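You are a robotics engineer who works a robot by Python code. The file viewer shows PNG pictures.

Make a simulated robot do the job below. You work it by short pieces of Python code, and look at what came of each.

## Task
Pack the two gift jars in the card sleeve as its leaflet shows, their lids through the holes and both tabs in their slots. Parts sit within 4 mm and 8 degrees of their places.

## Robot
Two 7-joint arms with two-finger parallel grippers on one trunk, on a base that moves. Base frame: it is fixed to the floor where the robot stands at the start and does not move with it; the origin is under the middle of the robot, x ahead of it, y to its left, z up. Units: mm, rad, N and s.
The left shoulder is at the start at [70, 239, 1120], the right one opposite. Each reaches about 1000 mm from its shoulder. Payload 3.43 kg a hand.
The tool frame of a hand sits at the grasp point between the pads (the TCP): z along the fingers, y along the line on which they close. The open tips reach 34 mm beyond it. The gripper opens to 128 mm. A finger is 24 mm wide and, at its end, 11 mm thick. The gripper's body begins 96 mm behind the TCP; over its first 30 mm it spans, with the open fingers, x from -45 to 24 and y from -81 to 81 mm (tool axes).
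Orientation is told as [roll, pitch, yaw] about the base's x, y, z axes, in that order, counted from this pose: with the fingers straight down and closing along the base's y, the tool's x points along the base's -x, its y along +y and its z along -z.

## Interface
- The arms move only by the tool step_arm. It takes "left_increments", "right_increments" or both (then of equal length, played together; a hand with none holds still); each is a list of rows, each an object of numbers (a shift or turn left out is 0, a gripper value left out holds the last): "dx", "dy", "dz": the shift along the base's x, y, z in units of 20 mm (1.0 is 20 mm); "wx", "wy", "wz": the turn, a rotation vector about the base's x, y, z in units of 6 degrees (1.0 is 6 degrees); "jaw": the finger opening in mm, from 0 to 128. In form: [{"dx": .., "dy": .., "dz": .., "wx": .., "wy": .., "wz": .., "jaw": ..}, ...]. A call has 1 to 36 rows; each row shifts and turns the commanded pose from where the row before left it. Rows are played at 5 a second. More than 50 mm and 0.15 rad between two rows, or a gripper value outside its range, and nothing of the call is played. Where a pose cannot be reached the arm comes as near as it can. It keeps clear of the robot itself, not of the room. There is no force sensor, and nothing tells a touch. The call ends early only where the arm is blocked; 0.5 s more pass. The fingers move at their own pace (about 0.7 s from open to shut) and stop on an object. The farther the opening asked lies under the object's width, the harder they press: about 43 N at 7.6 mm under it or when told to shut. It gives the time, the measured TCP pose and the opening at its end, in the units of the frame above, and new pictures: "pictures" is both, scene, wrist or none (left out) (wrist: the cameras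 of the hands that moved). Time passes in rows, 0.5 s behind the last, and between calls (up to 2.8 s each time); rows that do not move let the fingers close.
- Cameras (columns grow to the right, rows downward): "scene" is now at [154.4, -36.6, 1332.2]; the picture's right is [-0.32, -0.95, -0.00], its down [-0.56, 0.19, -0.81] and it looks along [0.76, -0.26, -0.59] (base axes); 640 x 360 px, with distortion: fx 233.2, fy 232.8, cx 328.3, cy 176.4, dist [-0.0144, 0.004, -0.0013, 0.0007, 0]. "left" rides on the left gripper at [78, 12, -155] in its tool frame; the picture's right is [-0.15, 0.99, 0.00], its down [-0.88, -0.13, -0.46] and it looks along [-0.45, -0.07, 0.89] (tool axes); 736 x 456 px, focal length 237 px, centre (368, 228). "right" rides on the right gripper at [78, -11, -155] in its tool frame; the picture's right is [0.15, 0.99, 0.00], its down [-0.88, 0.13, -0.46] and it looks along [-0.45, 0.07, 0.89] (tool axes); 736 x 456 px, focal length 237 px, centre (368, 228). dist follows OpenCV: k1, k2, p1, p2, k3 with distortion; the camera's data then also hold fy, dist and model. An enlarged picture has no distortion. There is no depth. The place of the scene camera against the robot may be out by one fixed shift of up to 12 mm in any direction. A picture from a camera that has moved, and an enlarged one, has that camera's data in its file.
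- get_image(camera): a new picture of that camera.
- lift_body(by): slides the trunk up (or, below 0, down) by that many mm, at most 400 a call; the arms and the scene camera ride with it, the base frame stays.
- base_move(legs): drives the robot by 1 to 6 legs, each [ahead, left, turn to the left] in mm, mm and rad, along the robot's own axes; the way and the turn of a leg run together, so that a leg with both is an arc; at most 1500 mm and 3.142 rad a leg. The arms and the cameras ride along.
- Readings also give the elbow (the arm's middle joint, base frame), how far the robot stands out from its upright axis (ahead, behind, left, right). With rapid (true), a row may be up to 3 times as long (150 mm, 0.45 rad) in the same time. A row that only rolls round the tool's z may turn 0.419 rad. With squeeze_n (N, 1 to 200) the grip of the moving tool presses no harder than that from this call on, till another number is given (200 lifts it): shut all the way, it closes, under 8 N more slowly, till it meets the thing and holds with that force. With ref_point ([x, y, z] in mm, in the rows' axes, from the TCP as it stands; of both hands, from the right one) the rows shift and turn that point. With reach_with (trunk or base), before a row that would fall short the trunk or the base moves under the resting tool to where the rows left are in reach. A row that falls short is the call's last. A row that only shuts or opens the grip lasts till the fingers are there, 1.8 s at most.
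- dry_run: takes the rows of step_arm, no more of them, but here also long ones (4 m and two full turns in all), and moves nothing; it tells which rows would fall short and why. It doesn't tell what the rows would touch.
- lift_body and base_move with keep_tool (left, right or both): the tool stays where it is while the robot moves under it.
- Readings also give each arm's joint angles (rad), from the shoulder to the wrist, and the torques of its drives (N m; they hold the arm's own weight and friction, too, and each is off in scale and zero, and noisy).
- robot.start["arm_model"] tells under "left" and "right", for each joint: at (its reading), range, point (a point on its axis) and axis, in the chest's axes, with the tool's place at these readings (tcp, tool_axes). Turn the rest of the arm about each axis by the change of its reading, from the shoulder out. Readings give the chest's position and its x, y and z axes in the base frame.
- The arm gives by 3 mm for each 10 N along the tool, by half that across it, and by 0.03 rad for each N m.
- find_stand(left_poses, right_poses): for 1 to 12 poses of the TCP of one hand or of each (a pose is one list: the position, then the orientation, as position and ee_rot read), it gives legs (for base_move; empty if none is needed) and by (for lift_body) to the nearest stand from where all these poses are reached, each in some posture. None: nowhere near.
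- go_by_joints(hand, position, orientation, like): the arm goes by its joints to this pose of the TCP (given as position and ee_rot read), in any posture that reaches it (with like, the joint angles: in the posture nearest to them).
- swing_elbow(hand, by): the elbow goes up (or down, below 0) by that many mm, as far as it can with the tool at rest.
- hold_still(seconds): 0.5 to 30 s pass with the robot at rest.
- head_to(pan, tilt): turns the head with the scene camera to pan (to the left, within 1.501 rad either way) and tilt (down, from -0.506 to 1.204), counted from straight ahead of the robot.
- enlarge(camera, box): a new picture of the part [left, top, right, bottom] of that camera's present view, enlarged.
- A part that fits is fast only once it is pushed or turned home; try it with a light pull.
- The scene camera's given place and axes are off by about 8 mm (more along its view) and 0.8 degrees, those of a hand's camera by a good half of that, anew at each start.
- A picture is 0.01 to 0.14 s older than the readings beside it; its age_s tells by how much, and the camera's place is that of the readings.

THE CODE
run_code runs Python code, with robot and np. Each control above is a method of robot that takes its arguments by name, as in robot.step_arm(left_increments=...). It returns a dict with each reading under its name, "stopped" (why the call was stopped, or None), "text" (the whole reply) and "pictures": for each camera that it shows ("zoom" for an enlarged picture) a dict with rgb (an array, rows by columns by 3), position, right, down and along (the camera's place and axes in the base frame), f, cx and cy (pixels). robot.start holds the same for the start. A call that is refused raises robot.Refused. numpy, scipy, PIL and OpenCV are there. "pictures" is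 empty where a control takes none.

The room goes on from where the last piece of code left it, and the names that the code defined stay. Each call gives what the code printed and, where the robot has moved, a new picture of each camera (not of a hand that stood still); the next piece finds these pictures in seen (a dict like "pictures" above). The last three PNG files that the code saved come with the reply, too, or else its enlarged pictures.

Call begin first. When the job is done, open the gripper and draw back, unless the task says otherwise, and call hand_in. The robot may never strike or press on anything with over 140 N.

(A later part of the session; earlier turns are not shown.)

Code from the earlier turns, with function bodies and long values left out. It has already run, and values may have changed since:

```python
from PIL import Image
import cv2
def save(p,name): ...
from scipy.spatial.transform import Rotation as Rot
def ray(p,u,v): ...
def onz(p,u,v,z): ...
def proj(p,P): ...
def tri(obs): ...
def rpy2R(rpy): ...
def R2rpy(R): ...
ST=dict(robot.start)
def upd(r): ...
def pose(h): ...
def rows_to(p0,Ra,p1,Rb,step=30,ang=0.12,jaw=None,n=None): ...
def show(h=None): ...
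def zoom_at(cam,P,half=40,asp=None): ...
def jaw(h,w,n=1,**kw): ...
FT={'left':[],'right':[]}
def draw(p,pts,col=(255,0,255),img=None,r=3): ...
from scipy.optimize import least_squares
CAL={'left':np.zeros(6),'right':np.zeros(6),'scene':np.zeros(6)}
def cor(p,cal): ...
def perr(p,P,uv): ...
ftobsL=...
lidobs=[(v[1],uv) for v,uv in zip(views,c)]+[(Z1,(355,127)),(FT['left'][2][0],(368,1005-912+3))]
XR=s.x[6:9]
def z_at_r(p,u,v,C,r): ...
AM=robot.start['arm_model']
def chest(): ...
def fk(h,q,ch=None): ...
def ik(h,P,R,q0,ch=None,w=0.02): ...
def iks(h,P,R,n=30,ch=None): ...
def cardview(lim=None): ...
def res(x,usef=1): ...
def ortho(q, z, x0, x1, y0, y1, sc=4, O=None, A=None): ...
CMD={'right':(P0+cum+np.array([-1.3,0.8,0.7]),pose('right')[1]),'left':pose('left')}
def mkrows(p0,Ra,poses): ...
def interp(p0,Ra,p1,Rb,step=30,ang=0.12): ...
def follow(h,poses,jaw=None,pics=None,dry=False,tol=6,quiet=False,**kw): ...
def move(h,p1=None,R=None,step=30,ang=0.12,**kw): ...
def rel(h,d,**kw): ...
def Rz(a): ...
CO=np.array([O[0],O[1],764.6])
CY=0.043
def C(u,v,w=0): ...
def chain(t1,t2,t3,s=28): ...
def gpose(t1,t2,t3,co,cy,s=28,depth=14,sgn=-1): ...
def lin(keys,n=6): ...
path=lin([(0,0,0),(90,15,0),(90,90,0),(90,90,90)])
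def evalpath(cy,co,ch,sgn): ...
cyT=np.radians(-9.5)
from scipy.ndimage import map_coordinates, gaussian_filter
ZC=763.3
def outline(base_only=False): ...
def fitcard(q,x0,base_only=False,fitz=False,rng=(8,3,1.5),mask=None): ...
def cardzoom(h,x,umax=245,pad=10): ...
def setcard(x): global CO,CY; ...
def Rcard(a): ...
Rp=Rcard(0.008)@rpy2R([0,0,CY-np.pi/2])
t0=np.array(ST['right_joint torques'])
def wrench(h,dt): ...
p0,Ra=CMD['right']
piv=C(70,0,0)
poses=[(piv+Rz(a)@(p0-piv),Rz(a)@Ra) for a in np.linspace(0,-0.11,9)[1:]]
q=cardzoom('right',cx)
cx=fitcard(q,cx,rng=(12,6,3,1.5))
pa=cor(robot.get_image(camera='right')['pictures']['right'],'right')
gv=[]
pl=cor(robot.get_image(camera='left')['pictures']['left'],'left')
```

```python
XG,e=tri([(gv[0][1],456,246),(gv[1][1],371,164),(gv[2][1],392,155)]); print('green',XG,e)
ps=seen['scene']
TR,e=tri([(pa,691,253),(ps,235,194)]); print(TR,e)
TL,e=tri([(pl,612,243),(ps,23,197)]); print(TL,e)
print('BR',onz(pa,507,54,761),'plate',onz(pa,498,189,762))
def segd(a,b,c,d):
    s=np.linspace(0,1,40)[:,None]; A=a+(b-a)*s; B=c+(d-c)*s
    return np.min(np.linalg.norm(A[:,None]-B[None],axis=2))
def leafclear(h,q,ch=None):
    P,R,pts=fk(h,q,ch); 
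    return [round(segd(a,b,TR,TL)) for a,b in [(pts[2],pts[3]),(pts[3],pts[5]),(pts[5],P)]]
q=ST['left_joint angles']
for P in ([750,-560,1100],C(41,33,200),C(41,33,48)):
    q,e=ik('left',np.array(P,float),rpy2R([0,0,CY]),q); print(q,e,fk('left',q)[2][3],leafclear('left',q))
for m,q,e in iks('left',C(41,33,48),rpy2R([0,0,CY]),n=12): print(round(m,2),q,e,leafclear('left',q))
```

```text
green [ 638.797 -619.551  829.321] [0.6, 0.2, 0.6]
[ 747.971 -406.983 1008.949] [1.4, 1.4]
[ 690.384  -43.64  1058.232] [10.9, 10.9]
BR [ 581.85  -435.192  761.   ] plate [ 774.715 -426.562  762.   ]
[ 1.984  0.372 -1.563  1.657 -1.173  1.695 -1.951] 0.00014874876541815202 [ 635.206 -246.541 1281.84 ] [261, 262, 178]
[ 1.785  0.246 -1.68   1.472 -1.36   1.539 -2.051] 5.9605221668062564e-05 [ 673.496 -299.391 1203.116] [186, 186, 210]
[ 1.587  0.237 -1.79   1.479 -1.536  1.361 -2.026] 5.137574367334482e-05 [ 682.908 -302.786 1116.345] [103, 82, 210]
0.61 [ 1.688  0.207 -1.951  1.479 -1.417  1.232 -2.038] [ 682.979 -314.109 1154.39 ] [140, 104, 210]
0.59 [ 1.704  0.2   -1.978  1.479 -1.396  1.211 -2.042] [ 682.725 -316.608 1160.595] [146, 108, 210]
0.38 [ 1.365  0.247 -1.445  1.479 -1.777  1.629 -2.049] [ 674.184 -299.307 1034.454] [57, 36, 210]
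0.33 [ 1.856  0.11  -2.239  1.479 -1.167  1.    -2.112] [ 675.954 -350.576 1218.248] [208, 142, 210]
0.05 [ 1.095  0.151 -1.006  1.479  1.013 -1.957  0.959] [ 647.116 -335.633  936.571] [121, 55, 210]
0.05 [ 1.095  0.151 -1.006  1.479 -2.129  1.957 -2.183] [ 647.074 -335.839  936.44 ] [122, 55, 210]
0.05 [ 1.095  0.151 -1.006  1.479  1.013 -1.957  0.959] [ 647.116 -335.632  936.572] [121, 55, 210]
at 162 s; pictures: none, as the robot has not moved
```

```python
Rg=rpy2R([0,0,CY-np.pi/2])
move('right',[XG[0],XG[1],880],R=Rg,jaw=72)
move('right',[XG[0],XG[1],825],step=12)
move('right',[XG[0],XG[1],809],step=8)
p,z=zoom_at('right',XG,60); a=z['rgb']
tfree=np.array(ST['right_joint torques'])
jaw('right',0,1,squeeze_n=20); upd(robot.hold_still(seconds=0.6)); GG=pose('right'); print(GG[0],ST['right_opening'])
rel('right',[0,0,20],step=7)
rel('right',[0,0,40],step=20)
P,R=pose('right'); p,z=zoom_at('right',P+R@np.array([0,0,-5]),60); zg=cor(z,'right'); PG=pose('right')
Image.fromarray(np.vstack([a,z['rgb']])).save('a.png')
```

```text
right [ 640.6 -619.3  878.9] err [ 1.803  0.251 -1.1  ] [ 0.001 -0.004 -0.004] open 71.5 q [1.513, 0.316, -1.51, 2.108, -1.606, 1.635, 0.346] tq [31.1, -0.75, 6.0, 1.98, 0.03, -0.07, -0.17]
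right [ 639.9 -617.6  824.2] err [ 1.103  1.951 -0.8  ] [ 0.001 -0.004 -0.004] open 71.5 q [1.428, 0.316, -1.59, 2.091, -1.73, 1.583, 0.328] tq [32.4, -2.0, 4.82, 2.18, 0.05, 0.03, -0.21]
right [ 640.4 -618.9  808.6] err [ 1.603  0.651 -0.4  ] [ 0.001 -0.004 -0.004] open 71.5 q [1.403, 0.318, -1.607, 2.082, -1.763, 1.571, 0.323] tq [31.52, -0.73, 4.69, 2.43, -0.1, -0.18, -0.12]
right opening 50.4
[ 640.7 -619.3  809. ] 50.4
right [ 639.  -618.8  829.4] err [0.203 0.751 0.4  ] [-0.004 -0.001 -0.005] open 50.4 q [1.431, 0.314, -1.581, 2.089, -1.716, 1.593, 0.328] tq [32.48, -1.76, 5.66, 3.02, 0.11, 0.09, -0.04]
right [ 639.1 -618.   867.4] err [ 0.303  1.551 -1.6  ] [-0.004 -0.001 -0.005] open 50.4 q [1.487, 0.312, -1.531, 2.101, -1.634, 1.628, 0.34] tq [32.64, -1.2, 5.62, 2.28, -0.02, 0.07, -0.09]
at 171 s; pictures: scene, right, a.png
```

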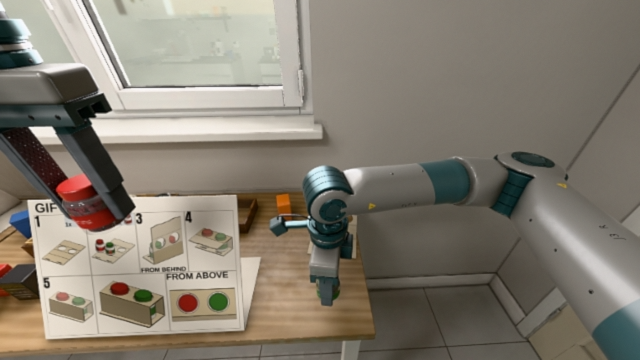

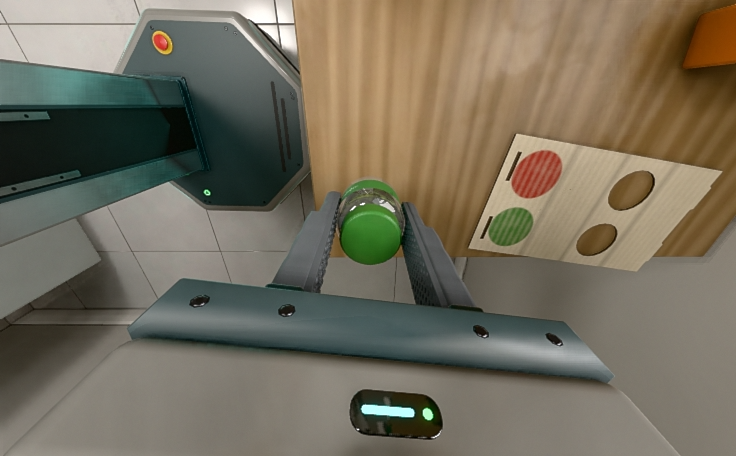

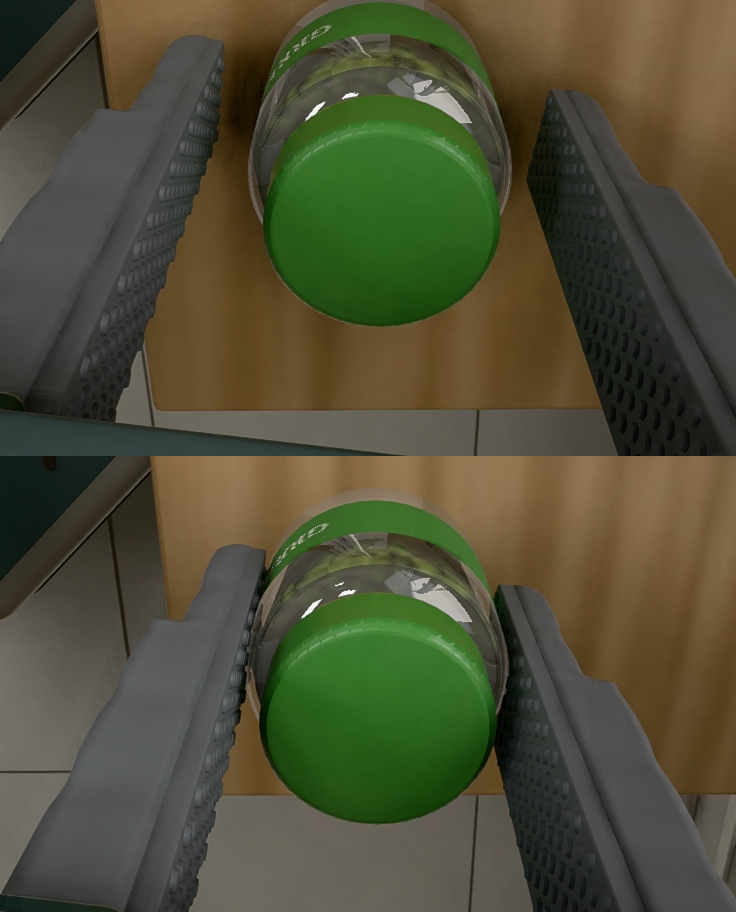

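```python
def lidfit(q,P0,col,R=np.eye(3),r=21.0,fitz=False,show=None):
    # fit far half silhouette + top edge of lid: use colour edge on the side away from camera
    img=q['rgb'].astype(float)
    s=(img[:,:,1]-img[:,:,0]) if col=='g' else (img[:,:,0]-img[:,:,1])
    s=gaussian_filter(s,0.8); P=np.array(P0,float)
    for rg in (4,1.5):
        away=P-q['position']; away-=R[:,2]*(away@R[:,2]); a0=np.arctan2(away@R[:,1],away@R[:,0])
        E=[]
        for a in a0+np.linspace(-1.35,1.35,31):
            d=R@np.array([np.cos(a),np.sin(a),0]); ts=np.arange(-rg,rg,0.05)
            uv=proj(q,P+(r+ts[:,None])*d); g=-np.gradient(gaussian_filter(map_coordinates(s,[uv[:,1],uv[:,0]],order=1),3))
            E.append(uv[np.argmax(g)])
        rays=[ray(q,*e) for e in E]; o=rays[0][0]; D=np.array([k[1] for k in rays])
        def f(y):
            c_=P+R@np.array([y[0],y[1],y[2] if fitz else 0]); t=((c_-o)@R[:,2])/(D@R[:,2])
            return np.linalg.norm(o+D*t[:,None]-c_,axis=1)-r
        so=least_squares(f,np.zeros(3),loss='cauchy',f_scale=0.2); P=P+R@np.array([so.x[0],so.x[1],so.x[2] if fitz else 0])
    if show is not None:
        for e in E: cv2.circle(show,(int(round(e[0])),int(round(e[1]))),2,(255,255,0),1)
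    return P,np.median(np.abs(so.fun))
P,R=PG
for fz in (False,True):
    L,e=lidfit(zg,P+R@[0,0,-18.5],'g',R,fitz=fz); print(R.T@(L-P),e)
move('right',C(41,-33,110),step=25)
move('right',C(41,-33,60),step=10)
q=cardzoom('right',cx); cxn=fitcard(q,cx); cxz=fitcard(q,cx,fitz=True)
P,R=pose('right'); im=q['rgb'].copy(); L,e=lidfit(q,P+R@[0,0,-19],'g',R,show=im); print(R.T@(L-P),e)
Image.fromarray(im).save('a.png')
```

```text
[ -0.068  -0.02  -18.5  ] 0.09689178389474051
[ -1.272   0.216 -16.906] 0.05291135160399563
right [ 814.4 -668.4  870.7] err [ 0.36   0.346 -2.6  ] [ 0.005 -0.001 -0.004] open 50.4 q [1.504, 0.37, -1.506, 1.614, -1.635, 1.607, -0.206] tq [38.68, -1.55, 6.15, 2.52, -0.09, -0.18, -0.06]
right [ 814.9 -666.2  822.3] err [ 0.86   2.546 -1.   ] [ 0.003 -0.002 -0.004] open 50.4 q [1.438, 0.365, -1.541, 1.597, -1.7, 1.552, -0.213] tq [37.09, -0.85, 5.62, 3.45, 0.05, -0.09, -0.11]
card [ 777.002 -630.641   -0.12   763.3  ] n 120 med 0.0
card [ 777.013 -630.636   -0.12   763.244] n 120 med 0.0
[ -0.408  -1.768 -19.   ] 0.1559638448756715
at 175 s; pictures: scene, right, a.png
```

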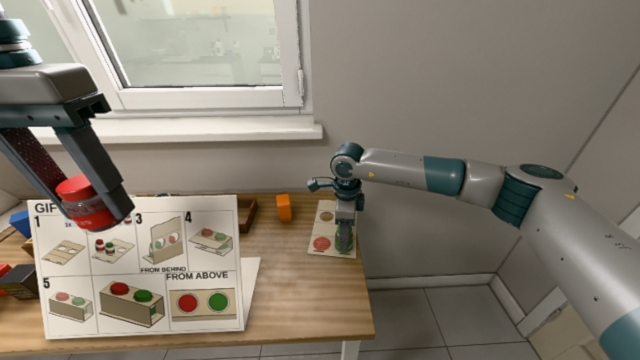

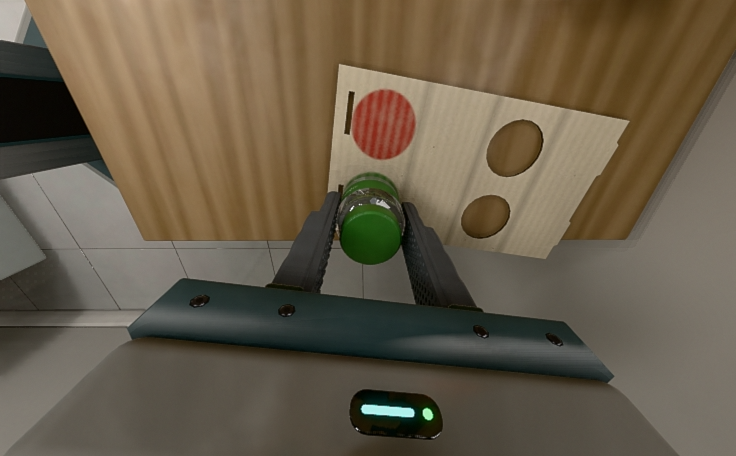

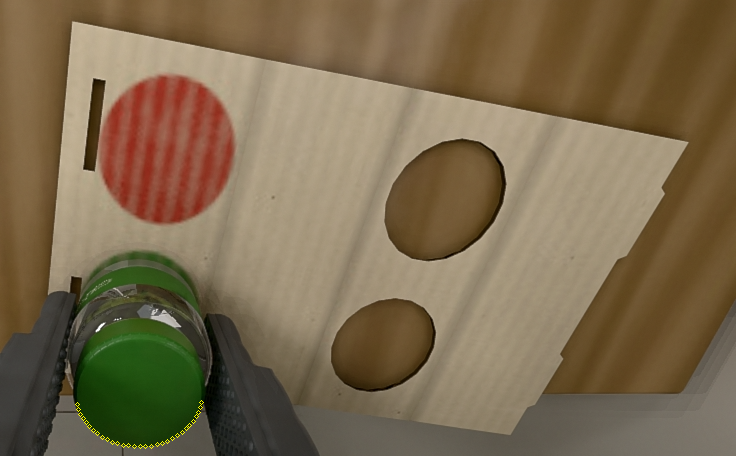

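```python
def refresh():
    return upd(robot.hold_still(seconds=0.5))
def incard(P,x): return Rz(x[2]).T@(np.array(P)-[x[0],x[1],x[3]])
def jarcheck(h,col,dz):
    refresh()
    q=cardzoom(h,cx); x=fitcard(q,cx,fitz=True)
    P,R=pose(h); L,e=lidfit(q,P+R@[0,0,dz],col,R)
    print('inhand',R.T@(L-P),'lid in card',incard(L,x),'axis tilt',Rz(x[2]).T@R[:,2], 'P',P)
    return incard(L,x),q
l,q=jarcheck('right','g',-18.5)
d=Rz(CY)@np.array([40.8-l[0],-33-l[1],0]); rel('right',d+[0,0,-8.5],step=4)
l,q=jarcheck('right','g',-18.5)
```

```text
card [ 777.116 -630.569   -0.12   763.258] n 119 med 0.0
inhand [ -0.759  -1.694 -18.5  ] lid in card [ 40.059 -31.754  77.537] axis tilt [ 0.002  0.003 -1.   ] P [ 814.9 -666.3  822.3]
right [ 814.1 -669.   813.9] err [-0.527  1.073 -0.9  ] [ 0.005 -0.003 -0.004] open 50.4 q [1.428, 0.367, -1.546, 1.595, -1.71, 1.541, -0.216] tq [37.45, -1.36, 5.7, 2.07, -0.08, -0.07, -0.11]
card [ 778.199 -630.22    -0.121  764.74 ] n 118 med 0.01
inhand [ -0.736   0.771 -18.5  ] lid in card [ 41.402 -34.509  67.459] axis tilt [ 0.002  0.003 -1.   ] P [ 814.5 -668.6  813.7]
at 177 s; pictures: scene, right, 244_zoom.png, 248_zoom.png
```

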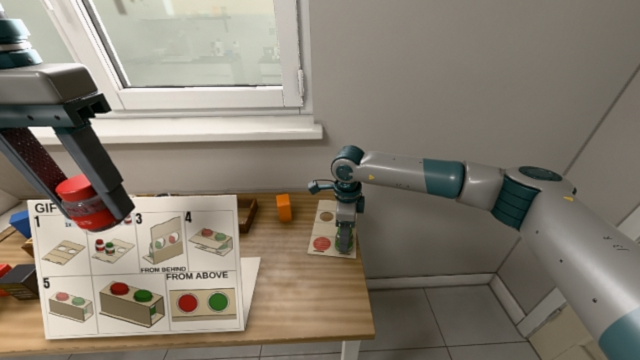

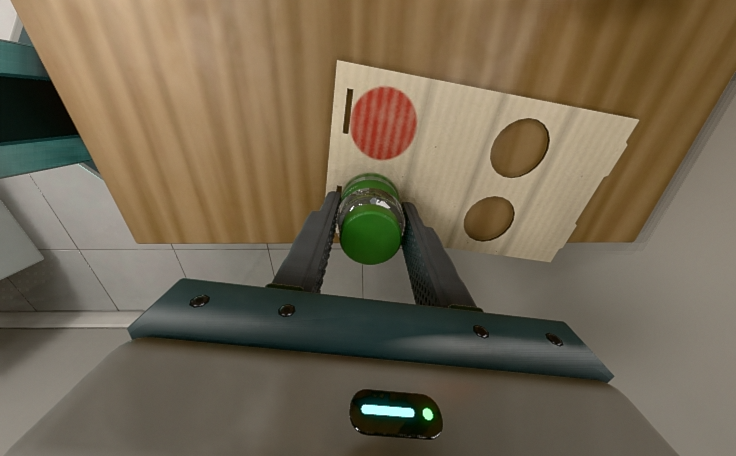

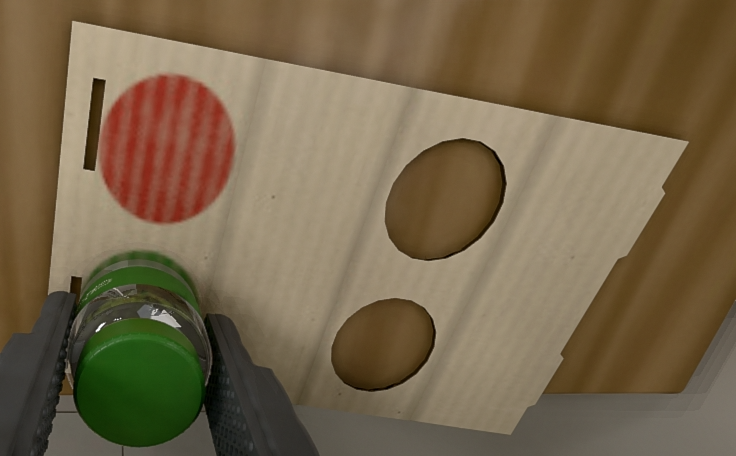

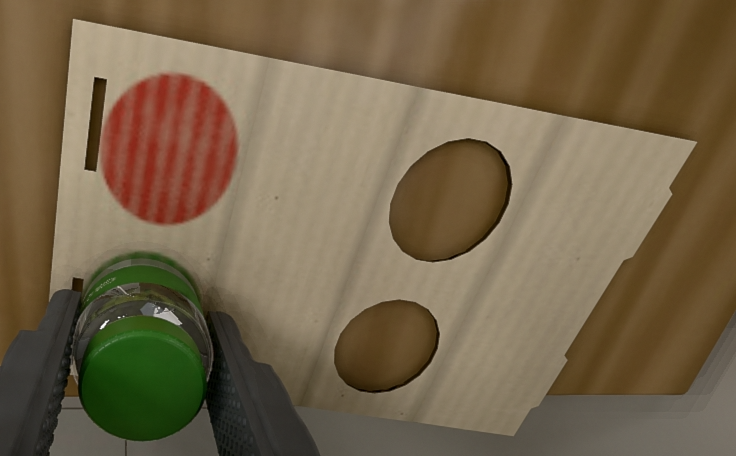

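```python
rel('right',Rz(CY)@np.array([-0.5,0.9,-2]),step=4)
rel('right',[0,0,-1.6],step=4)
l,q=jarcheck('right','g',-18.5)
jaw('right',58,2); jaw('right',75,1)
rel('right',[0,0,70],step=15)
def topcheck(cols='g',h='right',H=65.5,umax=245):
    refresh()
    q=cardzoom(h,cx,umax=umax,pad=25); x=fitcard(q,cx,fitz=True,base_only=umax<100)
    out={}
    im=q['rgb'].copy()
    for col in cols:
        P0=np.array([x[0],x[1],x[3]])+Rz(x[2])@[41,-33 if col=='g' else 33,H]
        L,e=lidfit(q,P0,col,show=im); L2,e2=lidfit(q,L,col,fitz=True)
        print(col,'lid in card',incard(L,x),round(e,2),'free z',incard(L2,x)); out[col]=incard(L,x)
    return im,out,x
move('right',C(80,-90,130),jaw=128)
im1,_,_=topcheck()
move('right',C(115,-33,130),R=rpy2R([0,0,CY]))
im2,_,_=topcheck()
Image.fromarray(np.vstack([im1,im2])).save('a.png')
```

```text
right [ 814.9 -668.7  812.7] err [ 0.662  0.419 -0.1  ] [ 0.003 -0.    -0.004] open 50.4 q [1.426, 0.363, -1.548, 1.59, -1.712, 1.539, -0.218] tq [38.29, -1.73, 6.05, 2.02, 0.13, -0.08, -0.09]
right [ 814.9 -668.6  812.6] err [0.662 0.519 1.4  ] [ 0.003 -0.002 -0.004] open 50.4 q [1.426, 0.363, -1.548, 1.59, -1.712, 1.539, -0.218] tq [36.48, -2.43, 4.95, 1.97, 0.01, -0.27, -0.2]
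card [ 778.073 -630.93    -0.119  764.206] n 121 med 0.01
inhand [  1.182  -0.333 -18.5  ] lid in card [ 40.644 -31.587  66.895] axis tilt [ 0.001  0.001 -1.   ] P [ 814.9 -668.3  812.6]
right opening 58.2
right opening 75.8
right [ 815.  -667.8  879.9] err [ 0.762  1.319 -1.3  ] [ 0.001 -0.    -0.004] open 75.8 q [1.527, 0.367, -1.513, 1.607, -1.613, 1.613, -0.208] tq [38.18, -1.58, 5.74, 1.17, 0.14, 0.01, -0.19]
right [ 845.7 -729.2  893.1] err [-0.237  0.805 -0.2  ] [ 0.001 -0.005 -0.004] open 127.9 q [1.545, 0.457, -1.503, 1.553, -1.604, 1.623, -0.353] tq [38.0, -0.76, 5.45, 1.82, -0.04, 0.07, -0.06]
card [ 776.771 -631.446   -0.118  763.992] n 154 med 0.0
g lid in card [ 41.029 -32.199  65.5  ] 0.05 free z [ 40.946 -32.27   65.09 ]
right [ 888.  -675.6  891.6] err [ 0.492  2.004 -1.7  ] [ 0.001 -0.    -0.003] open 127.9 q [1.553, 0.295, -1.515, 1.312, -1.604, 1.609, -2.004] tq [41.05, -0.67, 5.73, 1.67, -0.08, 0.11, -0.13]
card [ 778.051 -632.533   -0.118  763.324] n 168 med 0.09
g lid in card [ 40.622 -32.275  65.5  ] 0.06 free z [ 40.575 -32.389  66.22 ]
at 187 s; pictures: scene, right, a.png
```

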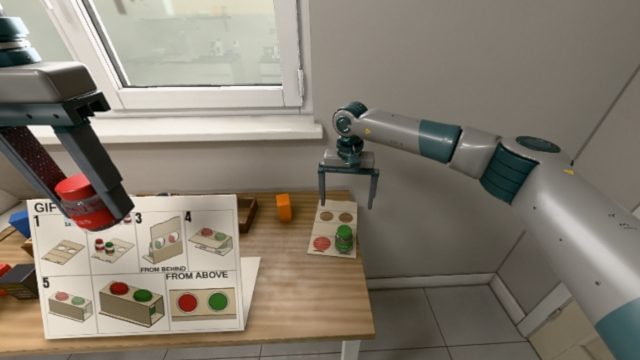

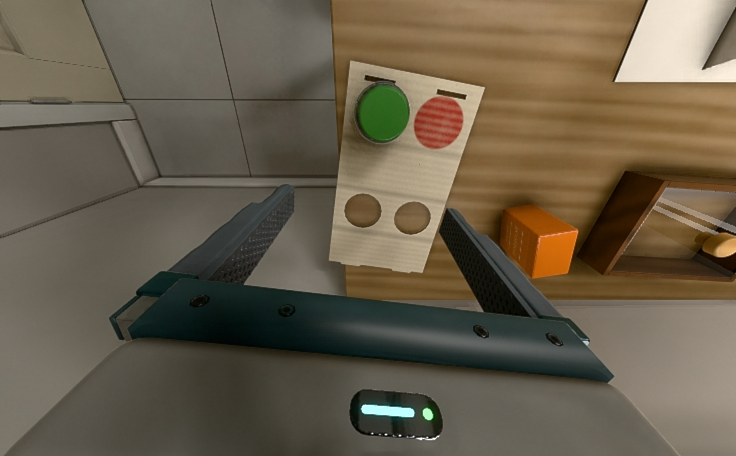

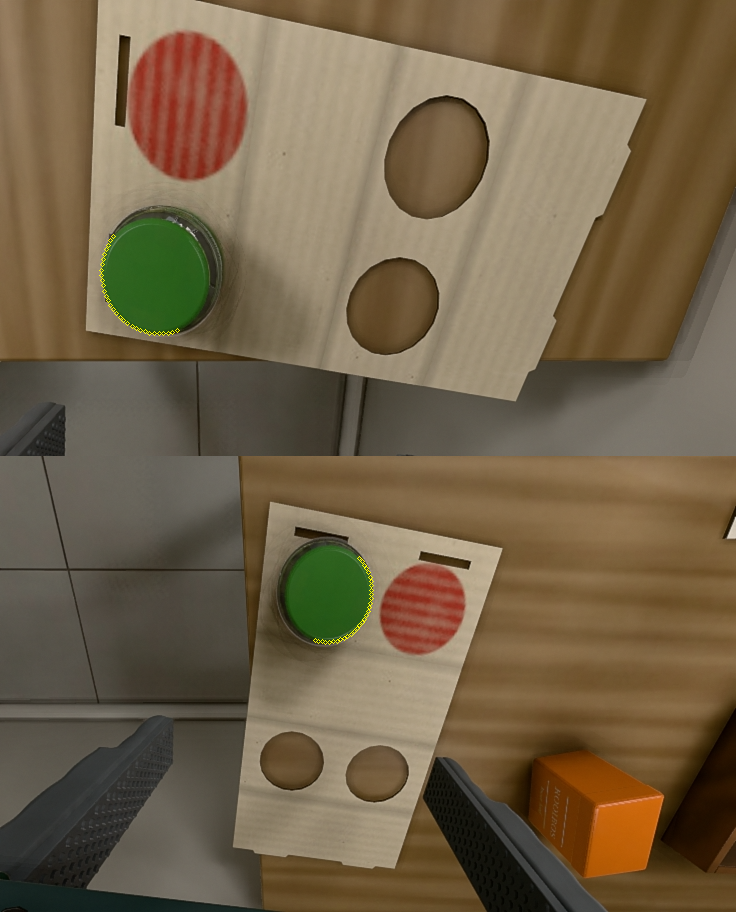

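```python
move('right',[800,-930,960],R=rpy2R([0,0,0]))
refresh(); CMD['left']=pose('left')
Rl=rpy2R([0,0,CY+np.pi/2])
move('left',[700,-560,1150],R=rpy2R([0,0,0.7]))
move('left',C(41,33,300),R=Rl)
print(leafclear('left',ST['left_joint angles']),ST['left_elbow'])
move('left',C(41,33,200),R=Rl)
print(leafclear('left',ST['left_joint angles']),ST['left_elbow'])
r=upd(robot.swing_elbow(hand='left',by=50)); print(r['stopped']); show('left')
print(leafclear('left',ST['left_joint angles']),ST['left_elbow'])
move('left',C(41,33,130),R=Rl,step=15,pics='both')
print(leafclear('left',ST['left_joint angles']),ST['left_elbow'])
```

```text
right [ 801.5 -928.4  958.8] err [ 1.5  1.6 -1.2] [ 0.007 -0.001 -0.003] open 127.9 q [1.628, 0.874, -1.452, 1.733, -1.506, 1.719, -2.272] tq [30.77, -1.8, 6.52, 1.45, -0.06, -0.05, -0.05]
left [ 701.4 -561.2 1149.5] err [ 1.4 -1.2 -0.5] [-0.001  0.002  0.002] open 51.3 q [2.157, 0.396, -1.627, 1.752, -1.012, 1.639, -1.079] tq [21.66, 1.0, 6.62, -4.06, 0.2, -0.02, -0.18]
left [ 821.4 -606.6 1064.1] err [-0.54  -3.379  0.8  ] [ 0.002 -0.003  0.003] open 51.3 q [2.049, 0.209, -1.843, 1.403, -1.091, 1.497, -0.576] tq [28.19, 2.25, 6.38, -3.19, -0.03, -0.06, -0.08]
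[296, 299, 217] [640.1, -315.5, 1312.5]
left [ 823.1 -603.8  964.3] err [ 1.16  -0.579  1.   ] [-0.    -0.003  0.001] open 51.3 q [1.936, 0.222, -1.915, 1.494, -1.196, 1.353, -0.518] tq [28.04, 2.62, 6.22, -3.05, 0.03, -0.02, -0.17]
[248, 229, 208] [658.5, -311.6, 1265.5]
None
left [822.1, -604.6, 963.7] [-0.003, 0.0, 1.454] open 51.3 q [2.063, 0.162, -2.126, 1.496, -1.018, 1.196, -0.599] elb [641.7, -334.7, 1311.2]
[297, 252, 208] [641.7, -334.7, 1311.2]
left [ 821.7 -605.8  892.8] err [-0.24  -2.579 -0.5  ] [ 0.002 -0.003  0.003] open 51.3 q [1.977, 0.141, -2.182, 1.52, -1.093, 1.089, -0.553] tq [26.53, 2.83, 6.52, -2.23, 0.2, -0.02, -0.23]
[263, 202, 209] [659.7, -342.0, 1275.8]
at 198 s; pictures: scene, right, left
```

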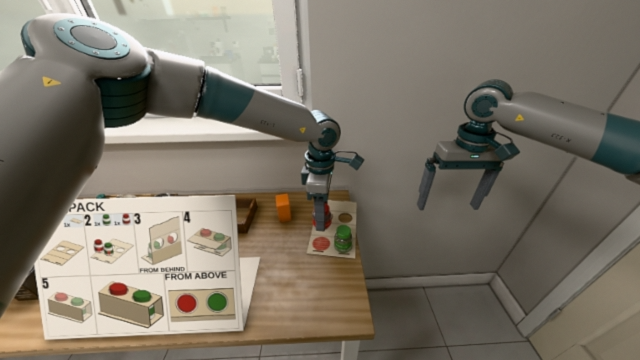

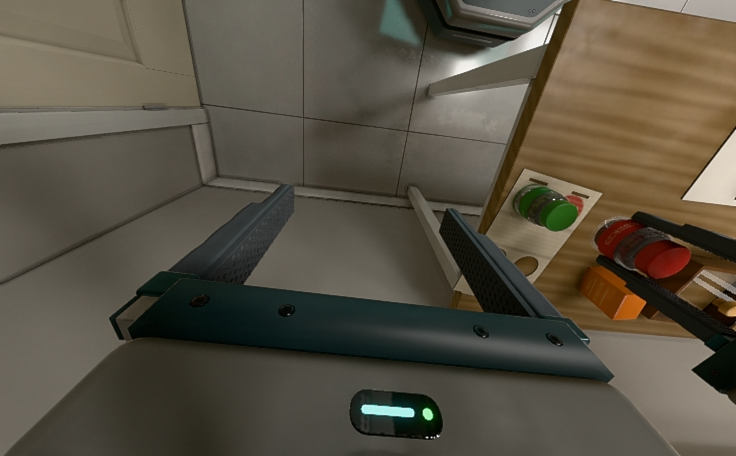

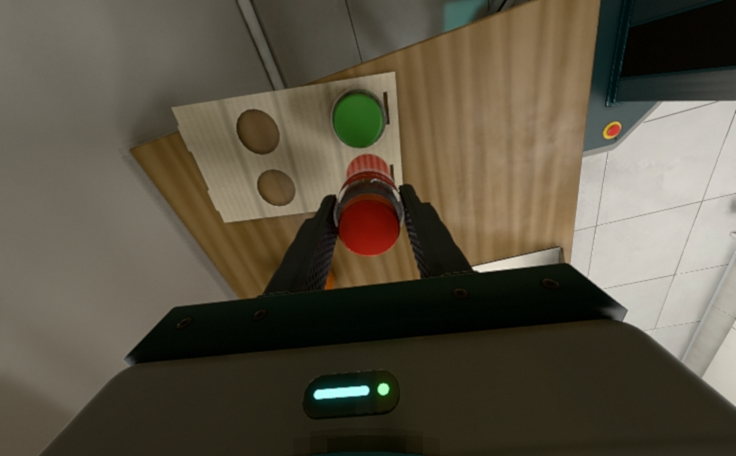

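```python
move('left',C(41,34,62),R=Rl,step=12)
print(leafclear('left',ST['left_joint angles']))
def redcheck():
    refresh()
    q=cardzoom('left',cx,pad=25); x=fitcard(q,cx,fitz=True); im=q['rgb'].copy()
    P,R=pose('left'); L,e=lidfit(q,P+R@[0,0,-17],'r',R,show=im); L2,e2=lidfit(q,L,'r',R,fitz=True)
    G,e3=lidfit(q,np.array([x[0],x[1],x[3]])+Rz(x[2])@[41,-32.3,65.5],'g',show=im)
    print('inhand',R.T@(L-P),'red in card',incard(L,x),e,'free',incard(L2,x),'green',incard(G,x),e3)
    Image.fromarray(im).save('a.png'); return incard(L,x)
l=redcheck()
```

```text
left [ 821.1 -603.2  826.8] err [-0.96  -0.972  1.5  ] [ 0.002 -0.003  0.003] open 51.3 q [1.887, 0.119, -2.238, 1.511, -1.164, 0.998, -0.524] tq [27.09, 2.02, 5.5, -2.61, 0.09, -0.08, -0.24]
[225, 156, 208]
card [ 778.632 -629.304   -0.136  762.736] n 131 med 0.08
inhand [  4.021   1.566 -17.   ] red in card [37.105 27.538 80.751] 0.14736396430288679 free [37.868 32.837 73.141] green [ 39.138 -32.904  65.5  ] 0.1617859792633034
at 200 s; pictures: scene, left, a.png
```

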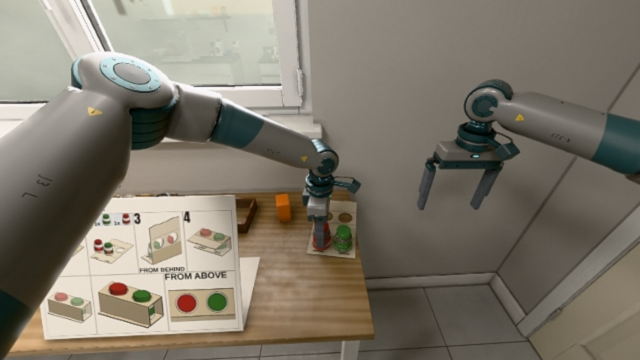

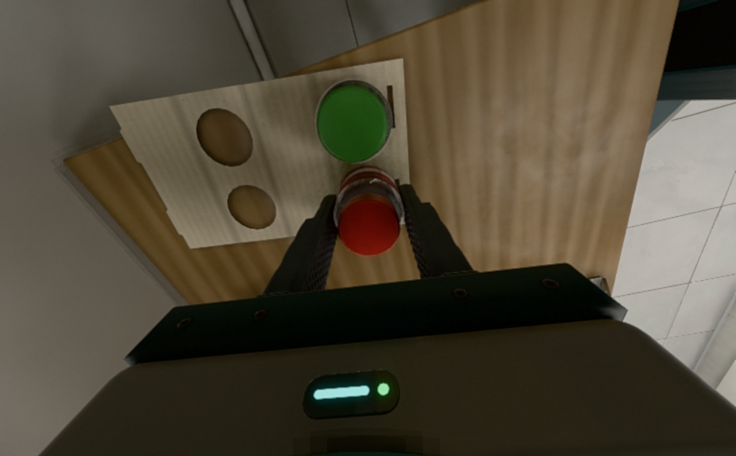

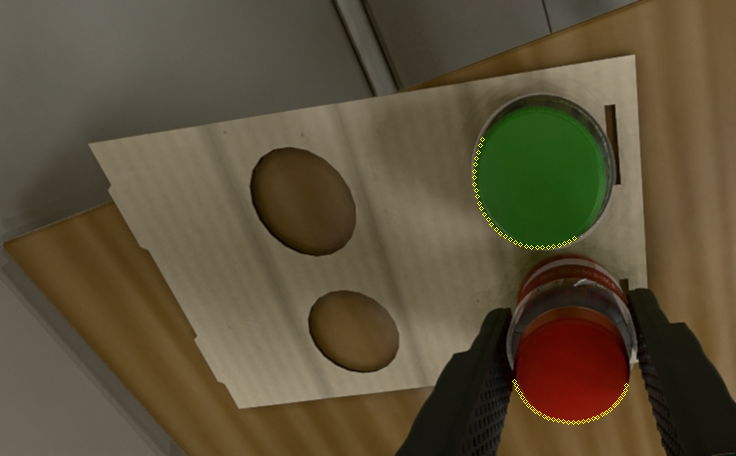

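```python
cx=np.array([777.5,-631.5,-0.119,763.8]); setcard(cx)
def rawcardzoom(h):
    c0=CAL[h].copy(); p=robot.get_image(camera=h)['pictures'][h]
    pts=[C(0,70),C(0,-70),C(245,70),C(245,-70)]
    uv=proj(cor(p,h),pts); pad=25
    box=[int(max(0,uv[:,0].min()-pad)),int(max(0,uv[:,1].min()-pad)),int(min(736,uv[:,0].max()+pad)),int(min(456,uv[:,1].max()+pad))]
    return robot.enlarge(camera=h,box=box)['pictures']['zoom']
def cardedges(q,x,rng=1.5):
    img=gaussian_filter(q['rgb'][:,:,2].astype(float),0.7); M=outline(); ts=np.arange(-rng,rng+.01,0.1); E=[];K=[]
    for k,m in enumerate(M):
        uv=proj(q,np.c_[m[:2]+ts[:,None]*m[2:],np.zeros(len(ts))]@Rz(x[2]).T+[x[0],x[1],x[3]])
        if uv.min()<2 or uv[:,0].max()>img.shape[1]-3 or uv[:,1].max()>img.shape[0]-3: continue
        s=map_coordinates(img,[uv[:,1],uv[:,0]],order=1); g=-np.gradient(gaussian_filter(s,3)); i=np.argmax(g)
        if g[i]>0.5 and 0<i<len(ts)-1: E.append(uv[i]);K.append(k)
    return np.array(E),M[K]
LV=[]
for P,yaw in [(C(41,34,62),0),(C(90,34,110),0),(C(130,60,120),-0.5),(C(60,40,130),0.5)]:
    if len(LV)==1: move('left',C(41,34,110),R=Rl,step=15,quiet=True)
    move('left',P,R=Rz(yaw)@Rl,step=15,quiet=True); refresh()
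    z=rawcardzoom('left'); x=fitcard(cor(z,'left'),cx,fitz=True,rng=(10,5,2.5,1.5)); LV.append((z,*cardedges(cor(z,'left'),x)))
def res(x):
    cal=x[:6]; X=x[6:9]; r=[]
    for p,uv in lidobs: r+=list(perr(cor(p,cal),X,uv)/1.0)
    for i,xx,s,uv in ftobsL:
        z,(P,R),w=FT['left'][i]
        r+=list(perr(cor(z,cal),P+R@np.array([xx,s*(w/2+x[9]),34]),uv)/1.5)
    for k,(z,E,M) in enumerate(LV):
        q=cor(z,cal); dp=x[10+3*k:13+3*k]
        D=np.array(q['along'])+((E[:,:1]-q['cx'])/q['f'])*q['right']+((E[:,1:]-q['cy'])/q['f'])*q['down']; o=q['position']+dp
        L=(o+D*((CO[2]-o[2])/D[:,2:3])-CO)@Rz(CY); e=((L[:,:2]-M[:,:2])*M[:,2:]).sum(1)
        r+=list(np.sign(e)*np.sqrt(np.log1p((e/0.3)**2))*0.5)+list(dp/1.0)
    r+=list(cal[:3]/4)+list(cal[3:]/9)+[(x[9]-1)/0.5]
    return np.array(r)
s=least_squares(res,np.r_[CAL['left'],XR,1,np.zeros(12)]); print(CAL['left'],'\n',s.x); print(s.fun[:34])
CAL['left']=s.x[:6]
for z,_,_ in LV: fitcard(cor(z,'left'),cx,fitz=True)
move('left',C(41,34,110),R=Rl,step=15,quiet=True)
move('left',C(41,34,60),R=Rl,step=12)
l=redcheck()
```

```text
card [ 778.607 -629.209   -0.136  762.747] n 131 med 0.1
card [ 781.086 -630.15    -0.134  762.105] n 137 med 0.1
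card [ 780.181 -629.451   -0.136  763.313] n 123 med 0.11
card [ 777.235 -629.35    -0.132  762.598] n 137 med 0.1
[  3.781   2.829   3.816  -8.099 -15.705  -4.306] 
 [  0.281   3.6     1.699  -5.384   1.025 -12.178 756.285 297.944 822.792
   1.014  -0.786  -0.509   0.892  -2.475   0.802   0.522  -1.513   0.166
  -1.25    0.819  -0.174  -0.102]
[ 0.459  0.105  1.14  -0.398 -0.84   1.14  -0.828 -1.065 -0.052 -0.046
 -2.373  0.047 -0.901  0.556 -0.723  1.649 -0.459  0.775 -1.559 -0.938
  1.161 -0.043  0.913 -0.537  1.226 -0.1   -0.166 -0.079  0.075  0.692
 -0.385 -0.079  0.879 -0.115]
card [ 778.328 -630.879   -0.12   762.892] n 131 med 0.01
card [ 779.993 -632.34    -0.119  763.256] n 136 med 0.1
card [ 779.053 -631.468   -0.121  765.001] n 125 med 0.08
card [ 776.622 -631.56    -0.117  763.893] n 136 med 0.09
left [ 823.3 -604.3  823.4] err [ 1.054 -1.692 -0.4  ] [0.001 0.004 0.002] open 51.3 q [1.84, 0.145, -2.171, 1.496, -1.22, 1.054, -0.513] tq [28.4, 0.08, 5.75, -1.9, -0.05, -0.15, -0.02]
card [ 777.479 -630.428   -0.12   763.623] n 130 med 0.0
inhand [  0.015   1.364 -17.   ] red in card [40.874 31.36  76.782] 0.09094748023518306 free [41.099 33.709 73.453] green [ 40.628 -32.437  65.5  ] 0.047971800252625485
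at 212 s; pictures: scene, a.png
```

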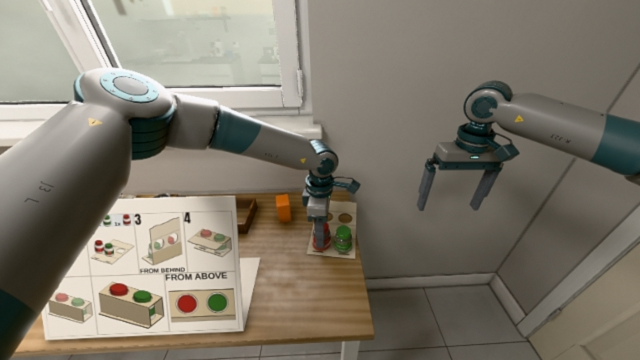

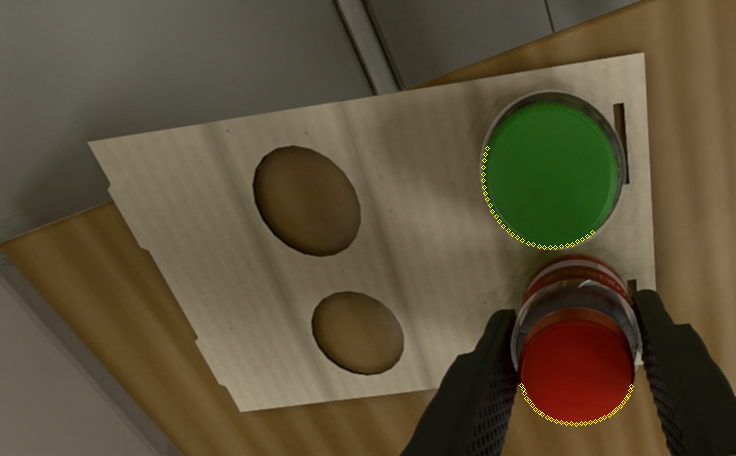

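```python
rel('left',[0,0,-5],step=3)
for k in range(6):
    rel('left',[0,0,-1.3],step=3)
    if ST['left_joint torques'][0]<25.3: break
l=redcheck()
```

```text
left [ 822.7 -604.1  818.7] err [ 0.454 -1.492 -0.1  ] [0.    0.003 0.005] open 51.3 q [1.848, 0.136, -2.194, 1.497, -1.204, 1.033, -0.515] tq [28.2, 1.67, 4.97, -2.0, 0.12, -0.04, 0.04]
left [ 822.6 -604.3  818.6] err [ 0.354 -1.692  1.1  ] [0.    0.003 0.003] open 51.3 q [1.847, 0.136, -2.194, 1.497, -1.204, 1.033, -0.515] tq [28.74, 1.52, 4.93, -2.09, 0.16, -0.16, -0.2]
left [ 821.5 -602.8  816.1] err [-0.746 -0.192 -0.1  ] [0.    0.003 0.003] open 51.3 q [1.845, 0.136, -2.196, 1.497, -1.208, 1.031, -0.515] tq [28.19, 0.64, 4.8, -2.65, 0.09, -0.09, 0.09]
left [ 822.3 -604.4  815.2] err [ 0.054 -1.792  0.3  ] [0.    0.003 0.003] open 51.3 q [1.843, 0.136, -2.196, 1.497, -1.208, 1.03, -0.513] tq [27.44, 2.08, 6.51, -3.66, 0.14, -0.19, -0.15]
left [ 822.9 -603.8  815.7] err [ 0.654 -1.192  2.1  ] [0.    0.003 0.003] open 51.3 q [1.841, 0.136, -2.197, 1.497, -1.21, 1.028, -0.513] tq [29.68, 1.39, 6.25, -2.77, 0.01, -0.04, -0.11]
left [ 822.9 -604.1  812.4] err [ 0.654 -1.492  0.1  ] [0.    0.003 0.003] open 51.3 q [1.84, 0.136, -2.197, 1.496, -1.211, 1.028, -0.513] tq [28.24, 1.03, 5.24, -2.31, 0.17, -0.03, -0.18]
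left [ 822.9 -604.1  812. ] err [ 0.654 -1.492  1.   ] [0.    0.003 0.003] open 51.3 q [1.838, 0.134, -2.197, 1.496, -1.213, 1.026, -0.513] tq [27.36, 1.54, 5.7, -3.94, -0.03, -0.09, -0.13]
card [ 777.669 -630.285   -0.12   763.002] n 132 med 0.01
inhand [  0.529   2.001 -17.   ] red in card [39.803 30.858 66.   ] 0.11293683114121933 free [40.056 33.516 62.202] green [ 40.732 -32.394  65.5  ] 0.09216526456203056
at 216 s; pictures: scene, left, a.png
```

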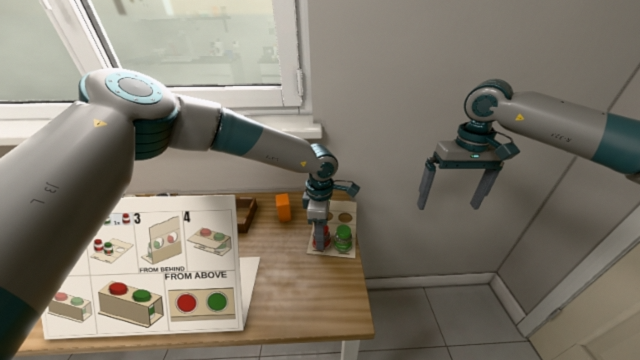

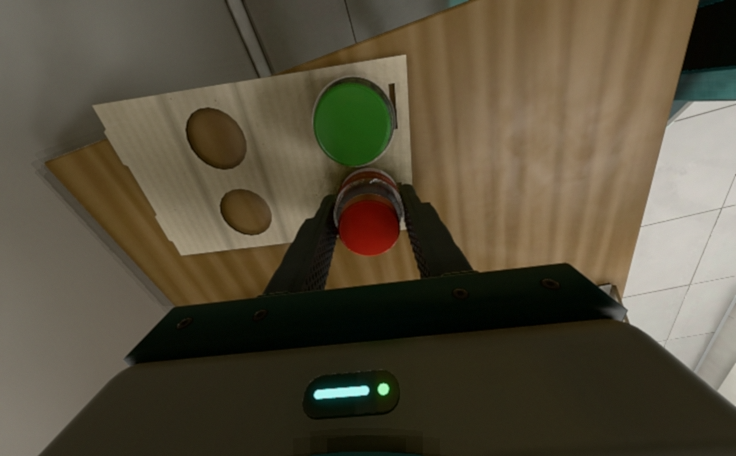

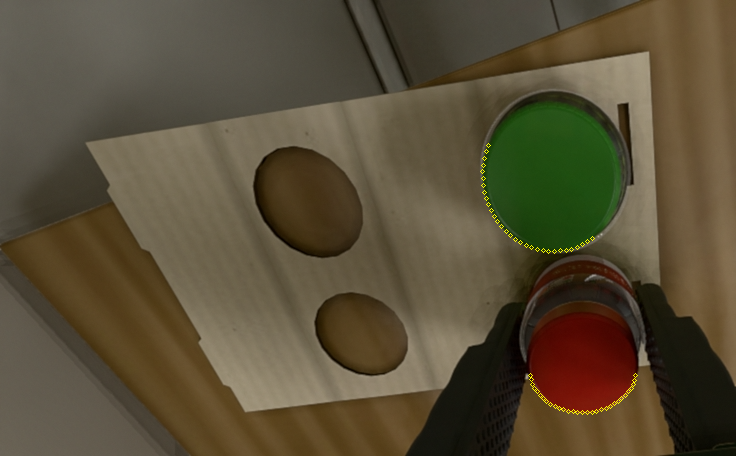

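```python
q=cardzoom('left',cx,pad=25); x=fitcard(q,cx,fitz=True)
print(incard(onz(q,578,255,x[3]+2),x))
rel('left',Rz(CY)@[0.8,1.0,0.5],step=3)
for k in range(4):
    rel('left',[0,0,-1.0],step=3)
    if ST['left_joint torques'][0]<26.0: break
l=redcheck()
```

```text
card [ 777.659 -630.301   -0.119  762.998] n 131 med 0.01
[38.301  5.392  2.   ]
left [ 823.4 -602.8  812.9] err [ 0.24 -1.09  1.4 ] [-0.001  0.003  0.004] open 51.3 q [1.838, 0.136, -2.197, 1.492, -1.211, 1.028, -0.517] tq [26.9, 1.03, 5.11, -2.61, 0.18, 0.06, -0.07]
left [ 823.4 -602.8  812.9] err [ 0.24 -1.09  2.4 ] [-0.001  0.003  0.004] open 51.3 q [1.838, 0.134, -2.197, 1.492, -1.211, 1.028, -0.517] tq [26.72, 3.41, 5.2, -1.8, -0.02, -0.15, -0.15]
left [ 823.3 -602.8  812.8] err [ 0.14 -1.09  3.3 ] [-0.001 -0.001  0.004] open 51.3 q [1.836, 0.136, -2.197, 1.494, -1.215, 1.026, -0.515] tq [24.83, 1.12, 3.99, -2.5, -0.11, -0.26, -0.21]
card [ 777.834 -630.62    -0.12   763.336] n 131 med 0.01
inhand [  2.183   1.41  -17.   ] red in card [40.402 30.876 66.464] 0.1318396616049533 free [40.822 34.842 60.755] green [ 40.632 -32.417  65.5  ] 0.0927684379640823
at 218 s; pictures: scene, a.png
```

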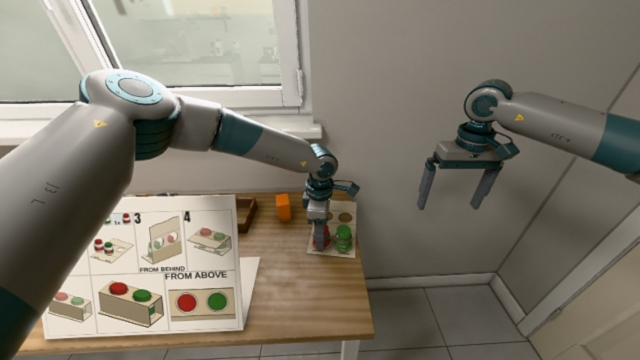

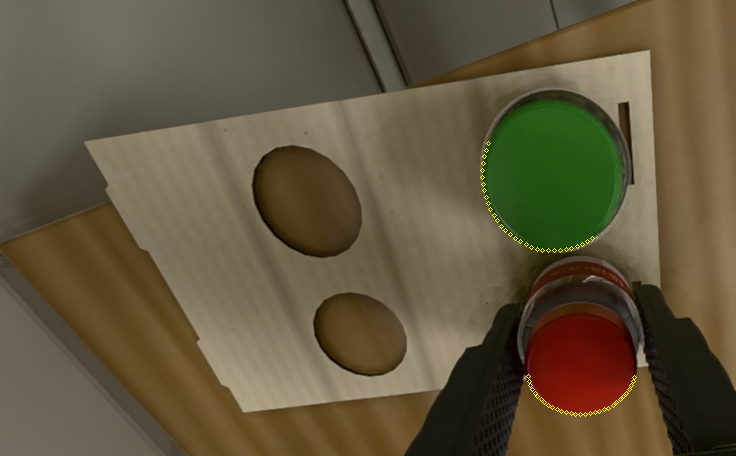

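```python
rel('left',[0,0,6],step=3)
rel('left',Rz(CY)@[0.3,1.6,0],step=3)
rel('left',[0,0,-4.5],step=2)
l=redcheck()
jaw('left',58,2); jaw('left',75,1)
rel('left',[0,0,75],step=15)
move('left',C(70,-15,135),jaw=128)
im,o,x=topcheck('gr','left')
Image.fromarray(im).save('a.png')
```

```text
left [ 823.1 -603.3  814. ] err [-0.06 -1.59 -1.5 ] [0.002 0.005 0.002] open 51.3 q [1.841, 0.138, -2.194, 1.496, -1.21, 1.031, -0.517] tq [29.05, 2.65, 4.87, -2.37, 0.1, 0.06, -0.09]
left [ 824.8 -602.2  816.6] err [ 1.153 -2.043  1.1  ] [-0.001  0.004  0.004] open 51.3 q [1.841, 0.14, -2.194, 1.492, -1.21, 1.035, -0.52] tq [29.06, 2.09, 5.17, -2.05, -0.08, -0.16, -0.17]
left [ 824.  -601.5  812.7] err [ 0.353 -1.343  1.7  ] [ 0.001 -0.     0.004] open 51.3 q [1.838, 0.14, -2.197, 1.497, -1.218, 1.026, -0.513] tq [27.46, 2.48, 5.04, -1.57, 0.11, 0.03, -0.24]
card [ 778.722 -629.986   -0.119  763.378] n 132 med 0.01
inhand [  1.22    1.096 -17.   ] red in card [40.483 32.42  66.321] 0.09257464356982936 free [40.901 36.142 60.979] green [ 40.455 -32.383  65.5  ] 0.09496040553451834
left opening 58.1
left opening 75.1
left [ 822.9 -602.8  889. ] err [-0.747 -2.643  3.   ] [-0.001  0.003  0.003] open 75.1 q [1.932, 0.168, -2.126, 1.511, -1.147, 1.134, -0.541] tq [27.83, 1.42, 5.85, -3.17, 0.21, 0.08, -0.09]
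left [ 845.3 -654.7  899.1] err [0.076 0.004 0.3  ] [0.002 0.005 0.004] open 127.9 q [1.902, 0.047, -2.094, 1.325, -1.094, 1.197, -0.59] tq [28.4, 2.87, 6.44, -2.84, 0.17, -0.07, 0.06]
card [ 777.226 -632.06    -0.12   764.372] n 146 med 0.09
g lid in card [ 40.723 -32.018  65.5  ] 0.07 free z [ 40.467 -31.308  63.516]
r lid in card [40.494 33.272 65.5  ] 0.06 free z [40.155 35.535 62.028]
at 226 s; pictures: scene, left, a.png
```

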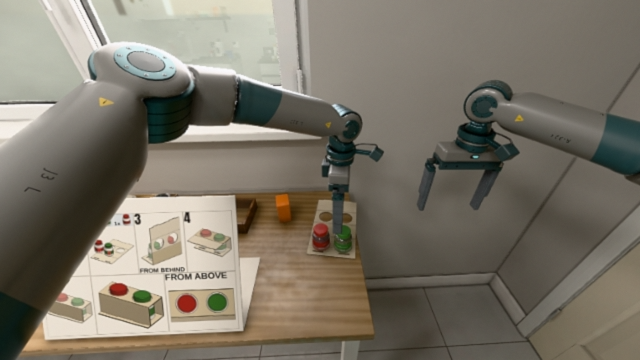

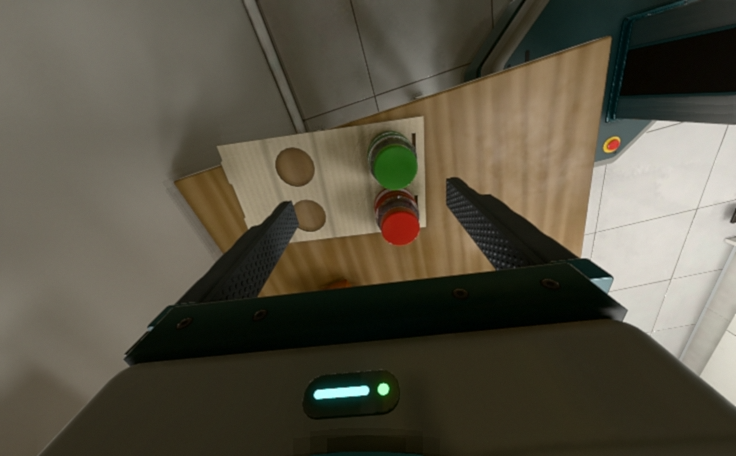

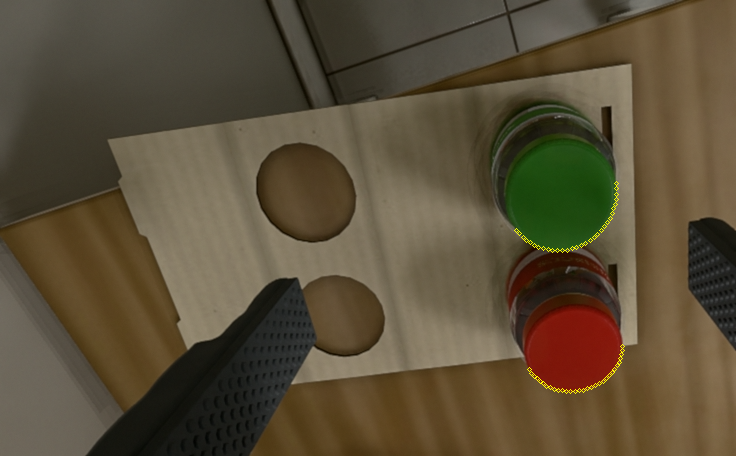

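```python
move('left',C(41,100,150))
im,o,x=topcheck('gr','left')
Image.fromarray(im).save('a.png')
rg=np.array(AM['right']['range'])
def trackpath(ch,q0,path,co,cy):
    qq=np.array(q0); Qs=[]
    for a in path:
        qq,err=ik('right',*gpose(*a,co,cy),qq,ch,0.01); Qs.append(qq)
        if err>0.02: return None
    return np.array(Qs)
co=CO+[0,0,-2.2]
for cp in ([193,-615,1118],[193,-615,1060],[243,-615,1118],[243,-615,1070],[263,-640,1100]):
    ch=(np.array(cp,float),np.eye(3)); Qs=trackpath(ch,[1.427,0.476,-2.174,0.794,0.637,1.23,2.55],path,co,CY)
    if Qs is None: print(cp,'no'); continue
    print(cp,np.min(np.minimum(Qs-rg[:,0],rg[:,1]-Qs),0),Qs[0],Qs[-1],fk('right',Qs[0],ch)[2][3],fk('right',Qs[-1],ch)[2][3])
```

```text
left [ 834.3 -536.2  913.7] err [ 4.218  0.875 -0.1  ] [-0.001  0.004  0.002] open 127.9 q [1.981, 0.297, -2.136, 1.559, -1.14, 1.171, -0.628] tq [27.25, 0.0, 4.57, -3.73, 0.16, -0.01, -0.26]
card [ 778.784 -630.69    -0.12   763.679] n 146 med 0.0
g lid in card [ 41.255 -30.419  65.5  ] 0.18 free z [ 40.506 -27.003  76.095]
r lid in card [40.7   32.907 65.5  ] 0.04 free z [40.894 33.099 63.74 ]
[193, -615, 1118] no
[193, -615, 1060] [1.468 0.701 0.394 0.324 2.231 0.54  0.382] [ 1.249  0.299 -2.172  0.359  0.632  1.467  2.62 ] [ 0.685  0.813 -0.976  1.652 -0.5    0.775 -1.666] [ 649.801 -953.24   913.035] [  472.957 -1145.331   830.534]
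[243, -615, 1118] [1.578 0.817 0.398 0.623 2.235 0.67  0.575] [ 1.223  0.416 -2.168  0.658  0.627  1.338  2.427] [ 0.517  0.821 -0.937  1.693 -0.515  0.768 -1.781] [  682.158 -1000.909   965.776] [  480.821 -1148.467   859.187]
[243, -615, 1070] [1.497 0.897 0.392 0.547 2.241 0.765 0.577] [ 1.331  0.496 -2.174  0.858  0.621  1.242  2.425] [ 0.561  0.865 -0.92   1.793 -0.541  0.717 -1.667] [  683.712 -1032.731   962.126] [  485.071 -1162.029   830.557]
[263, -640, 1100] [1.562 0.889 0.404 0.522 2.226 0.824 0.651] [ 1.29   0.487 -2.161  0.918  0.632  1.183  2.351] [ 0.469  0.806 -0.881  1.808 -0.636  0.693 -1.66 ] [  700.525 -1054.219   976.564] [  491.064 -1169.531   830.682]
at 228 s; pictures: scene, left, a.png
```

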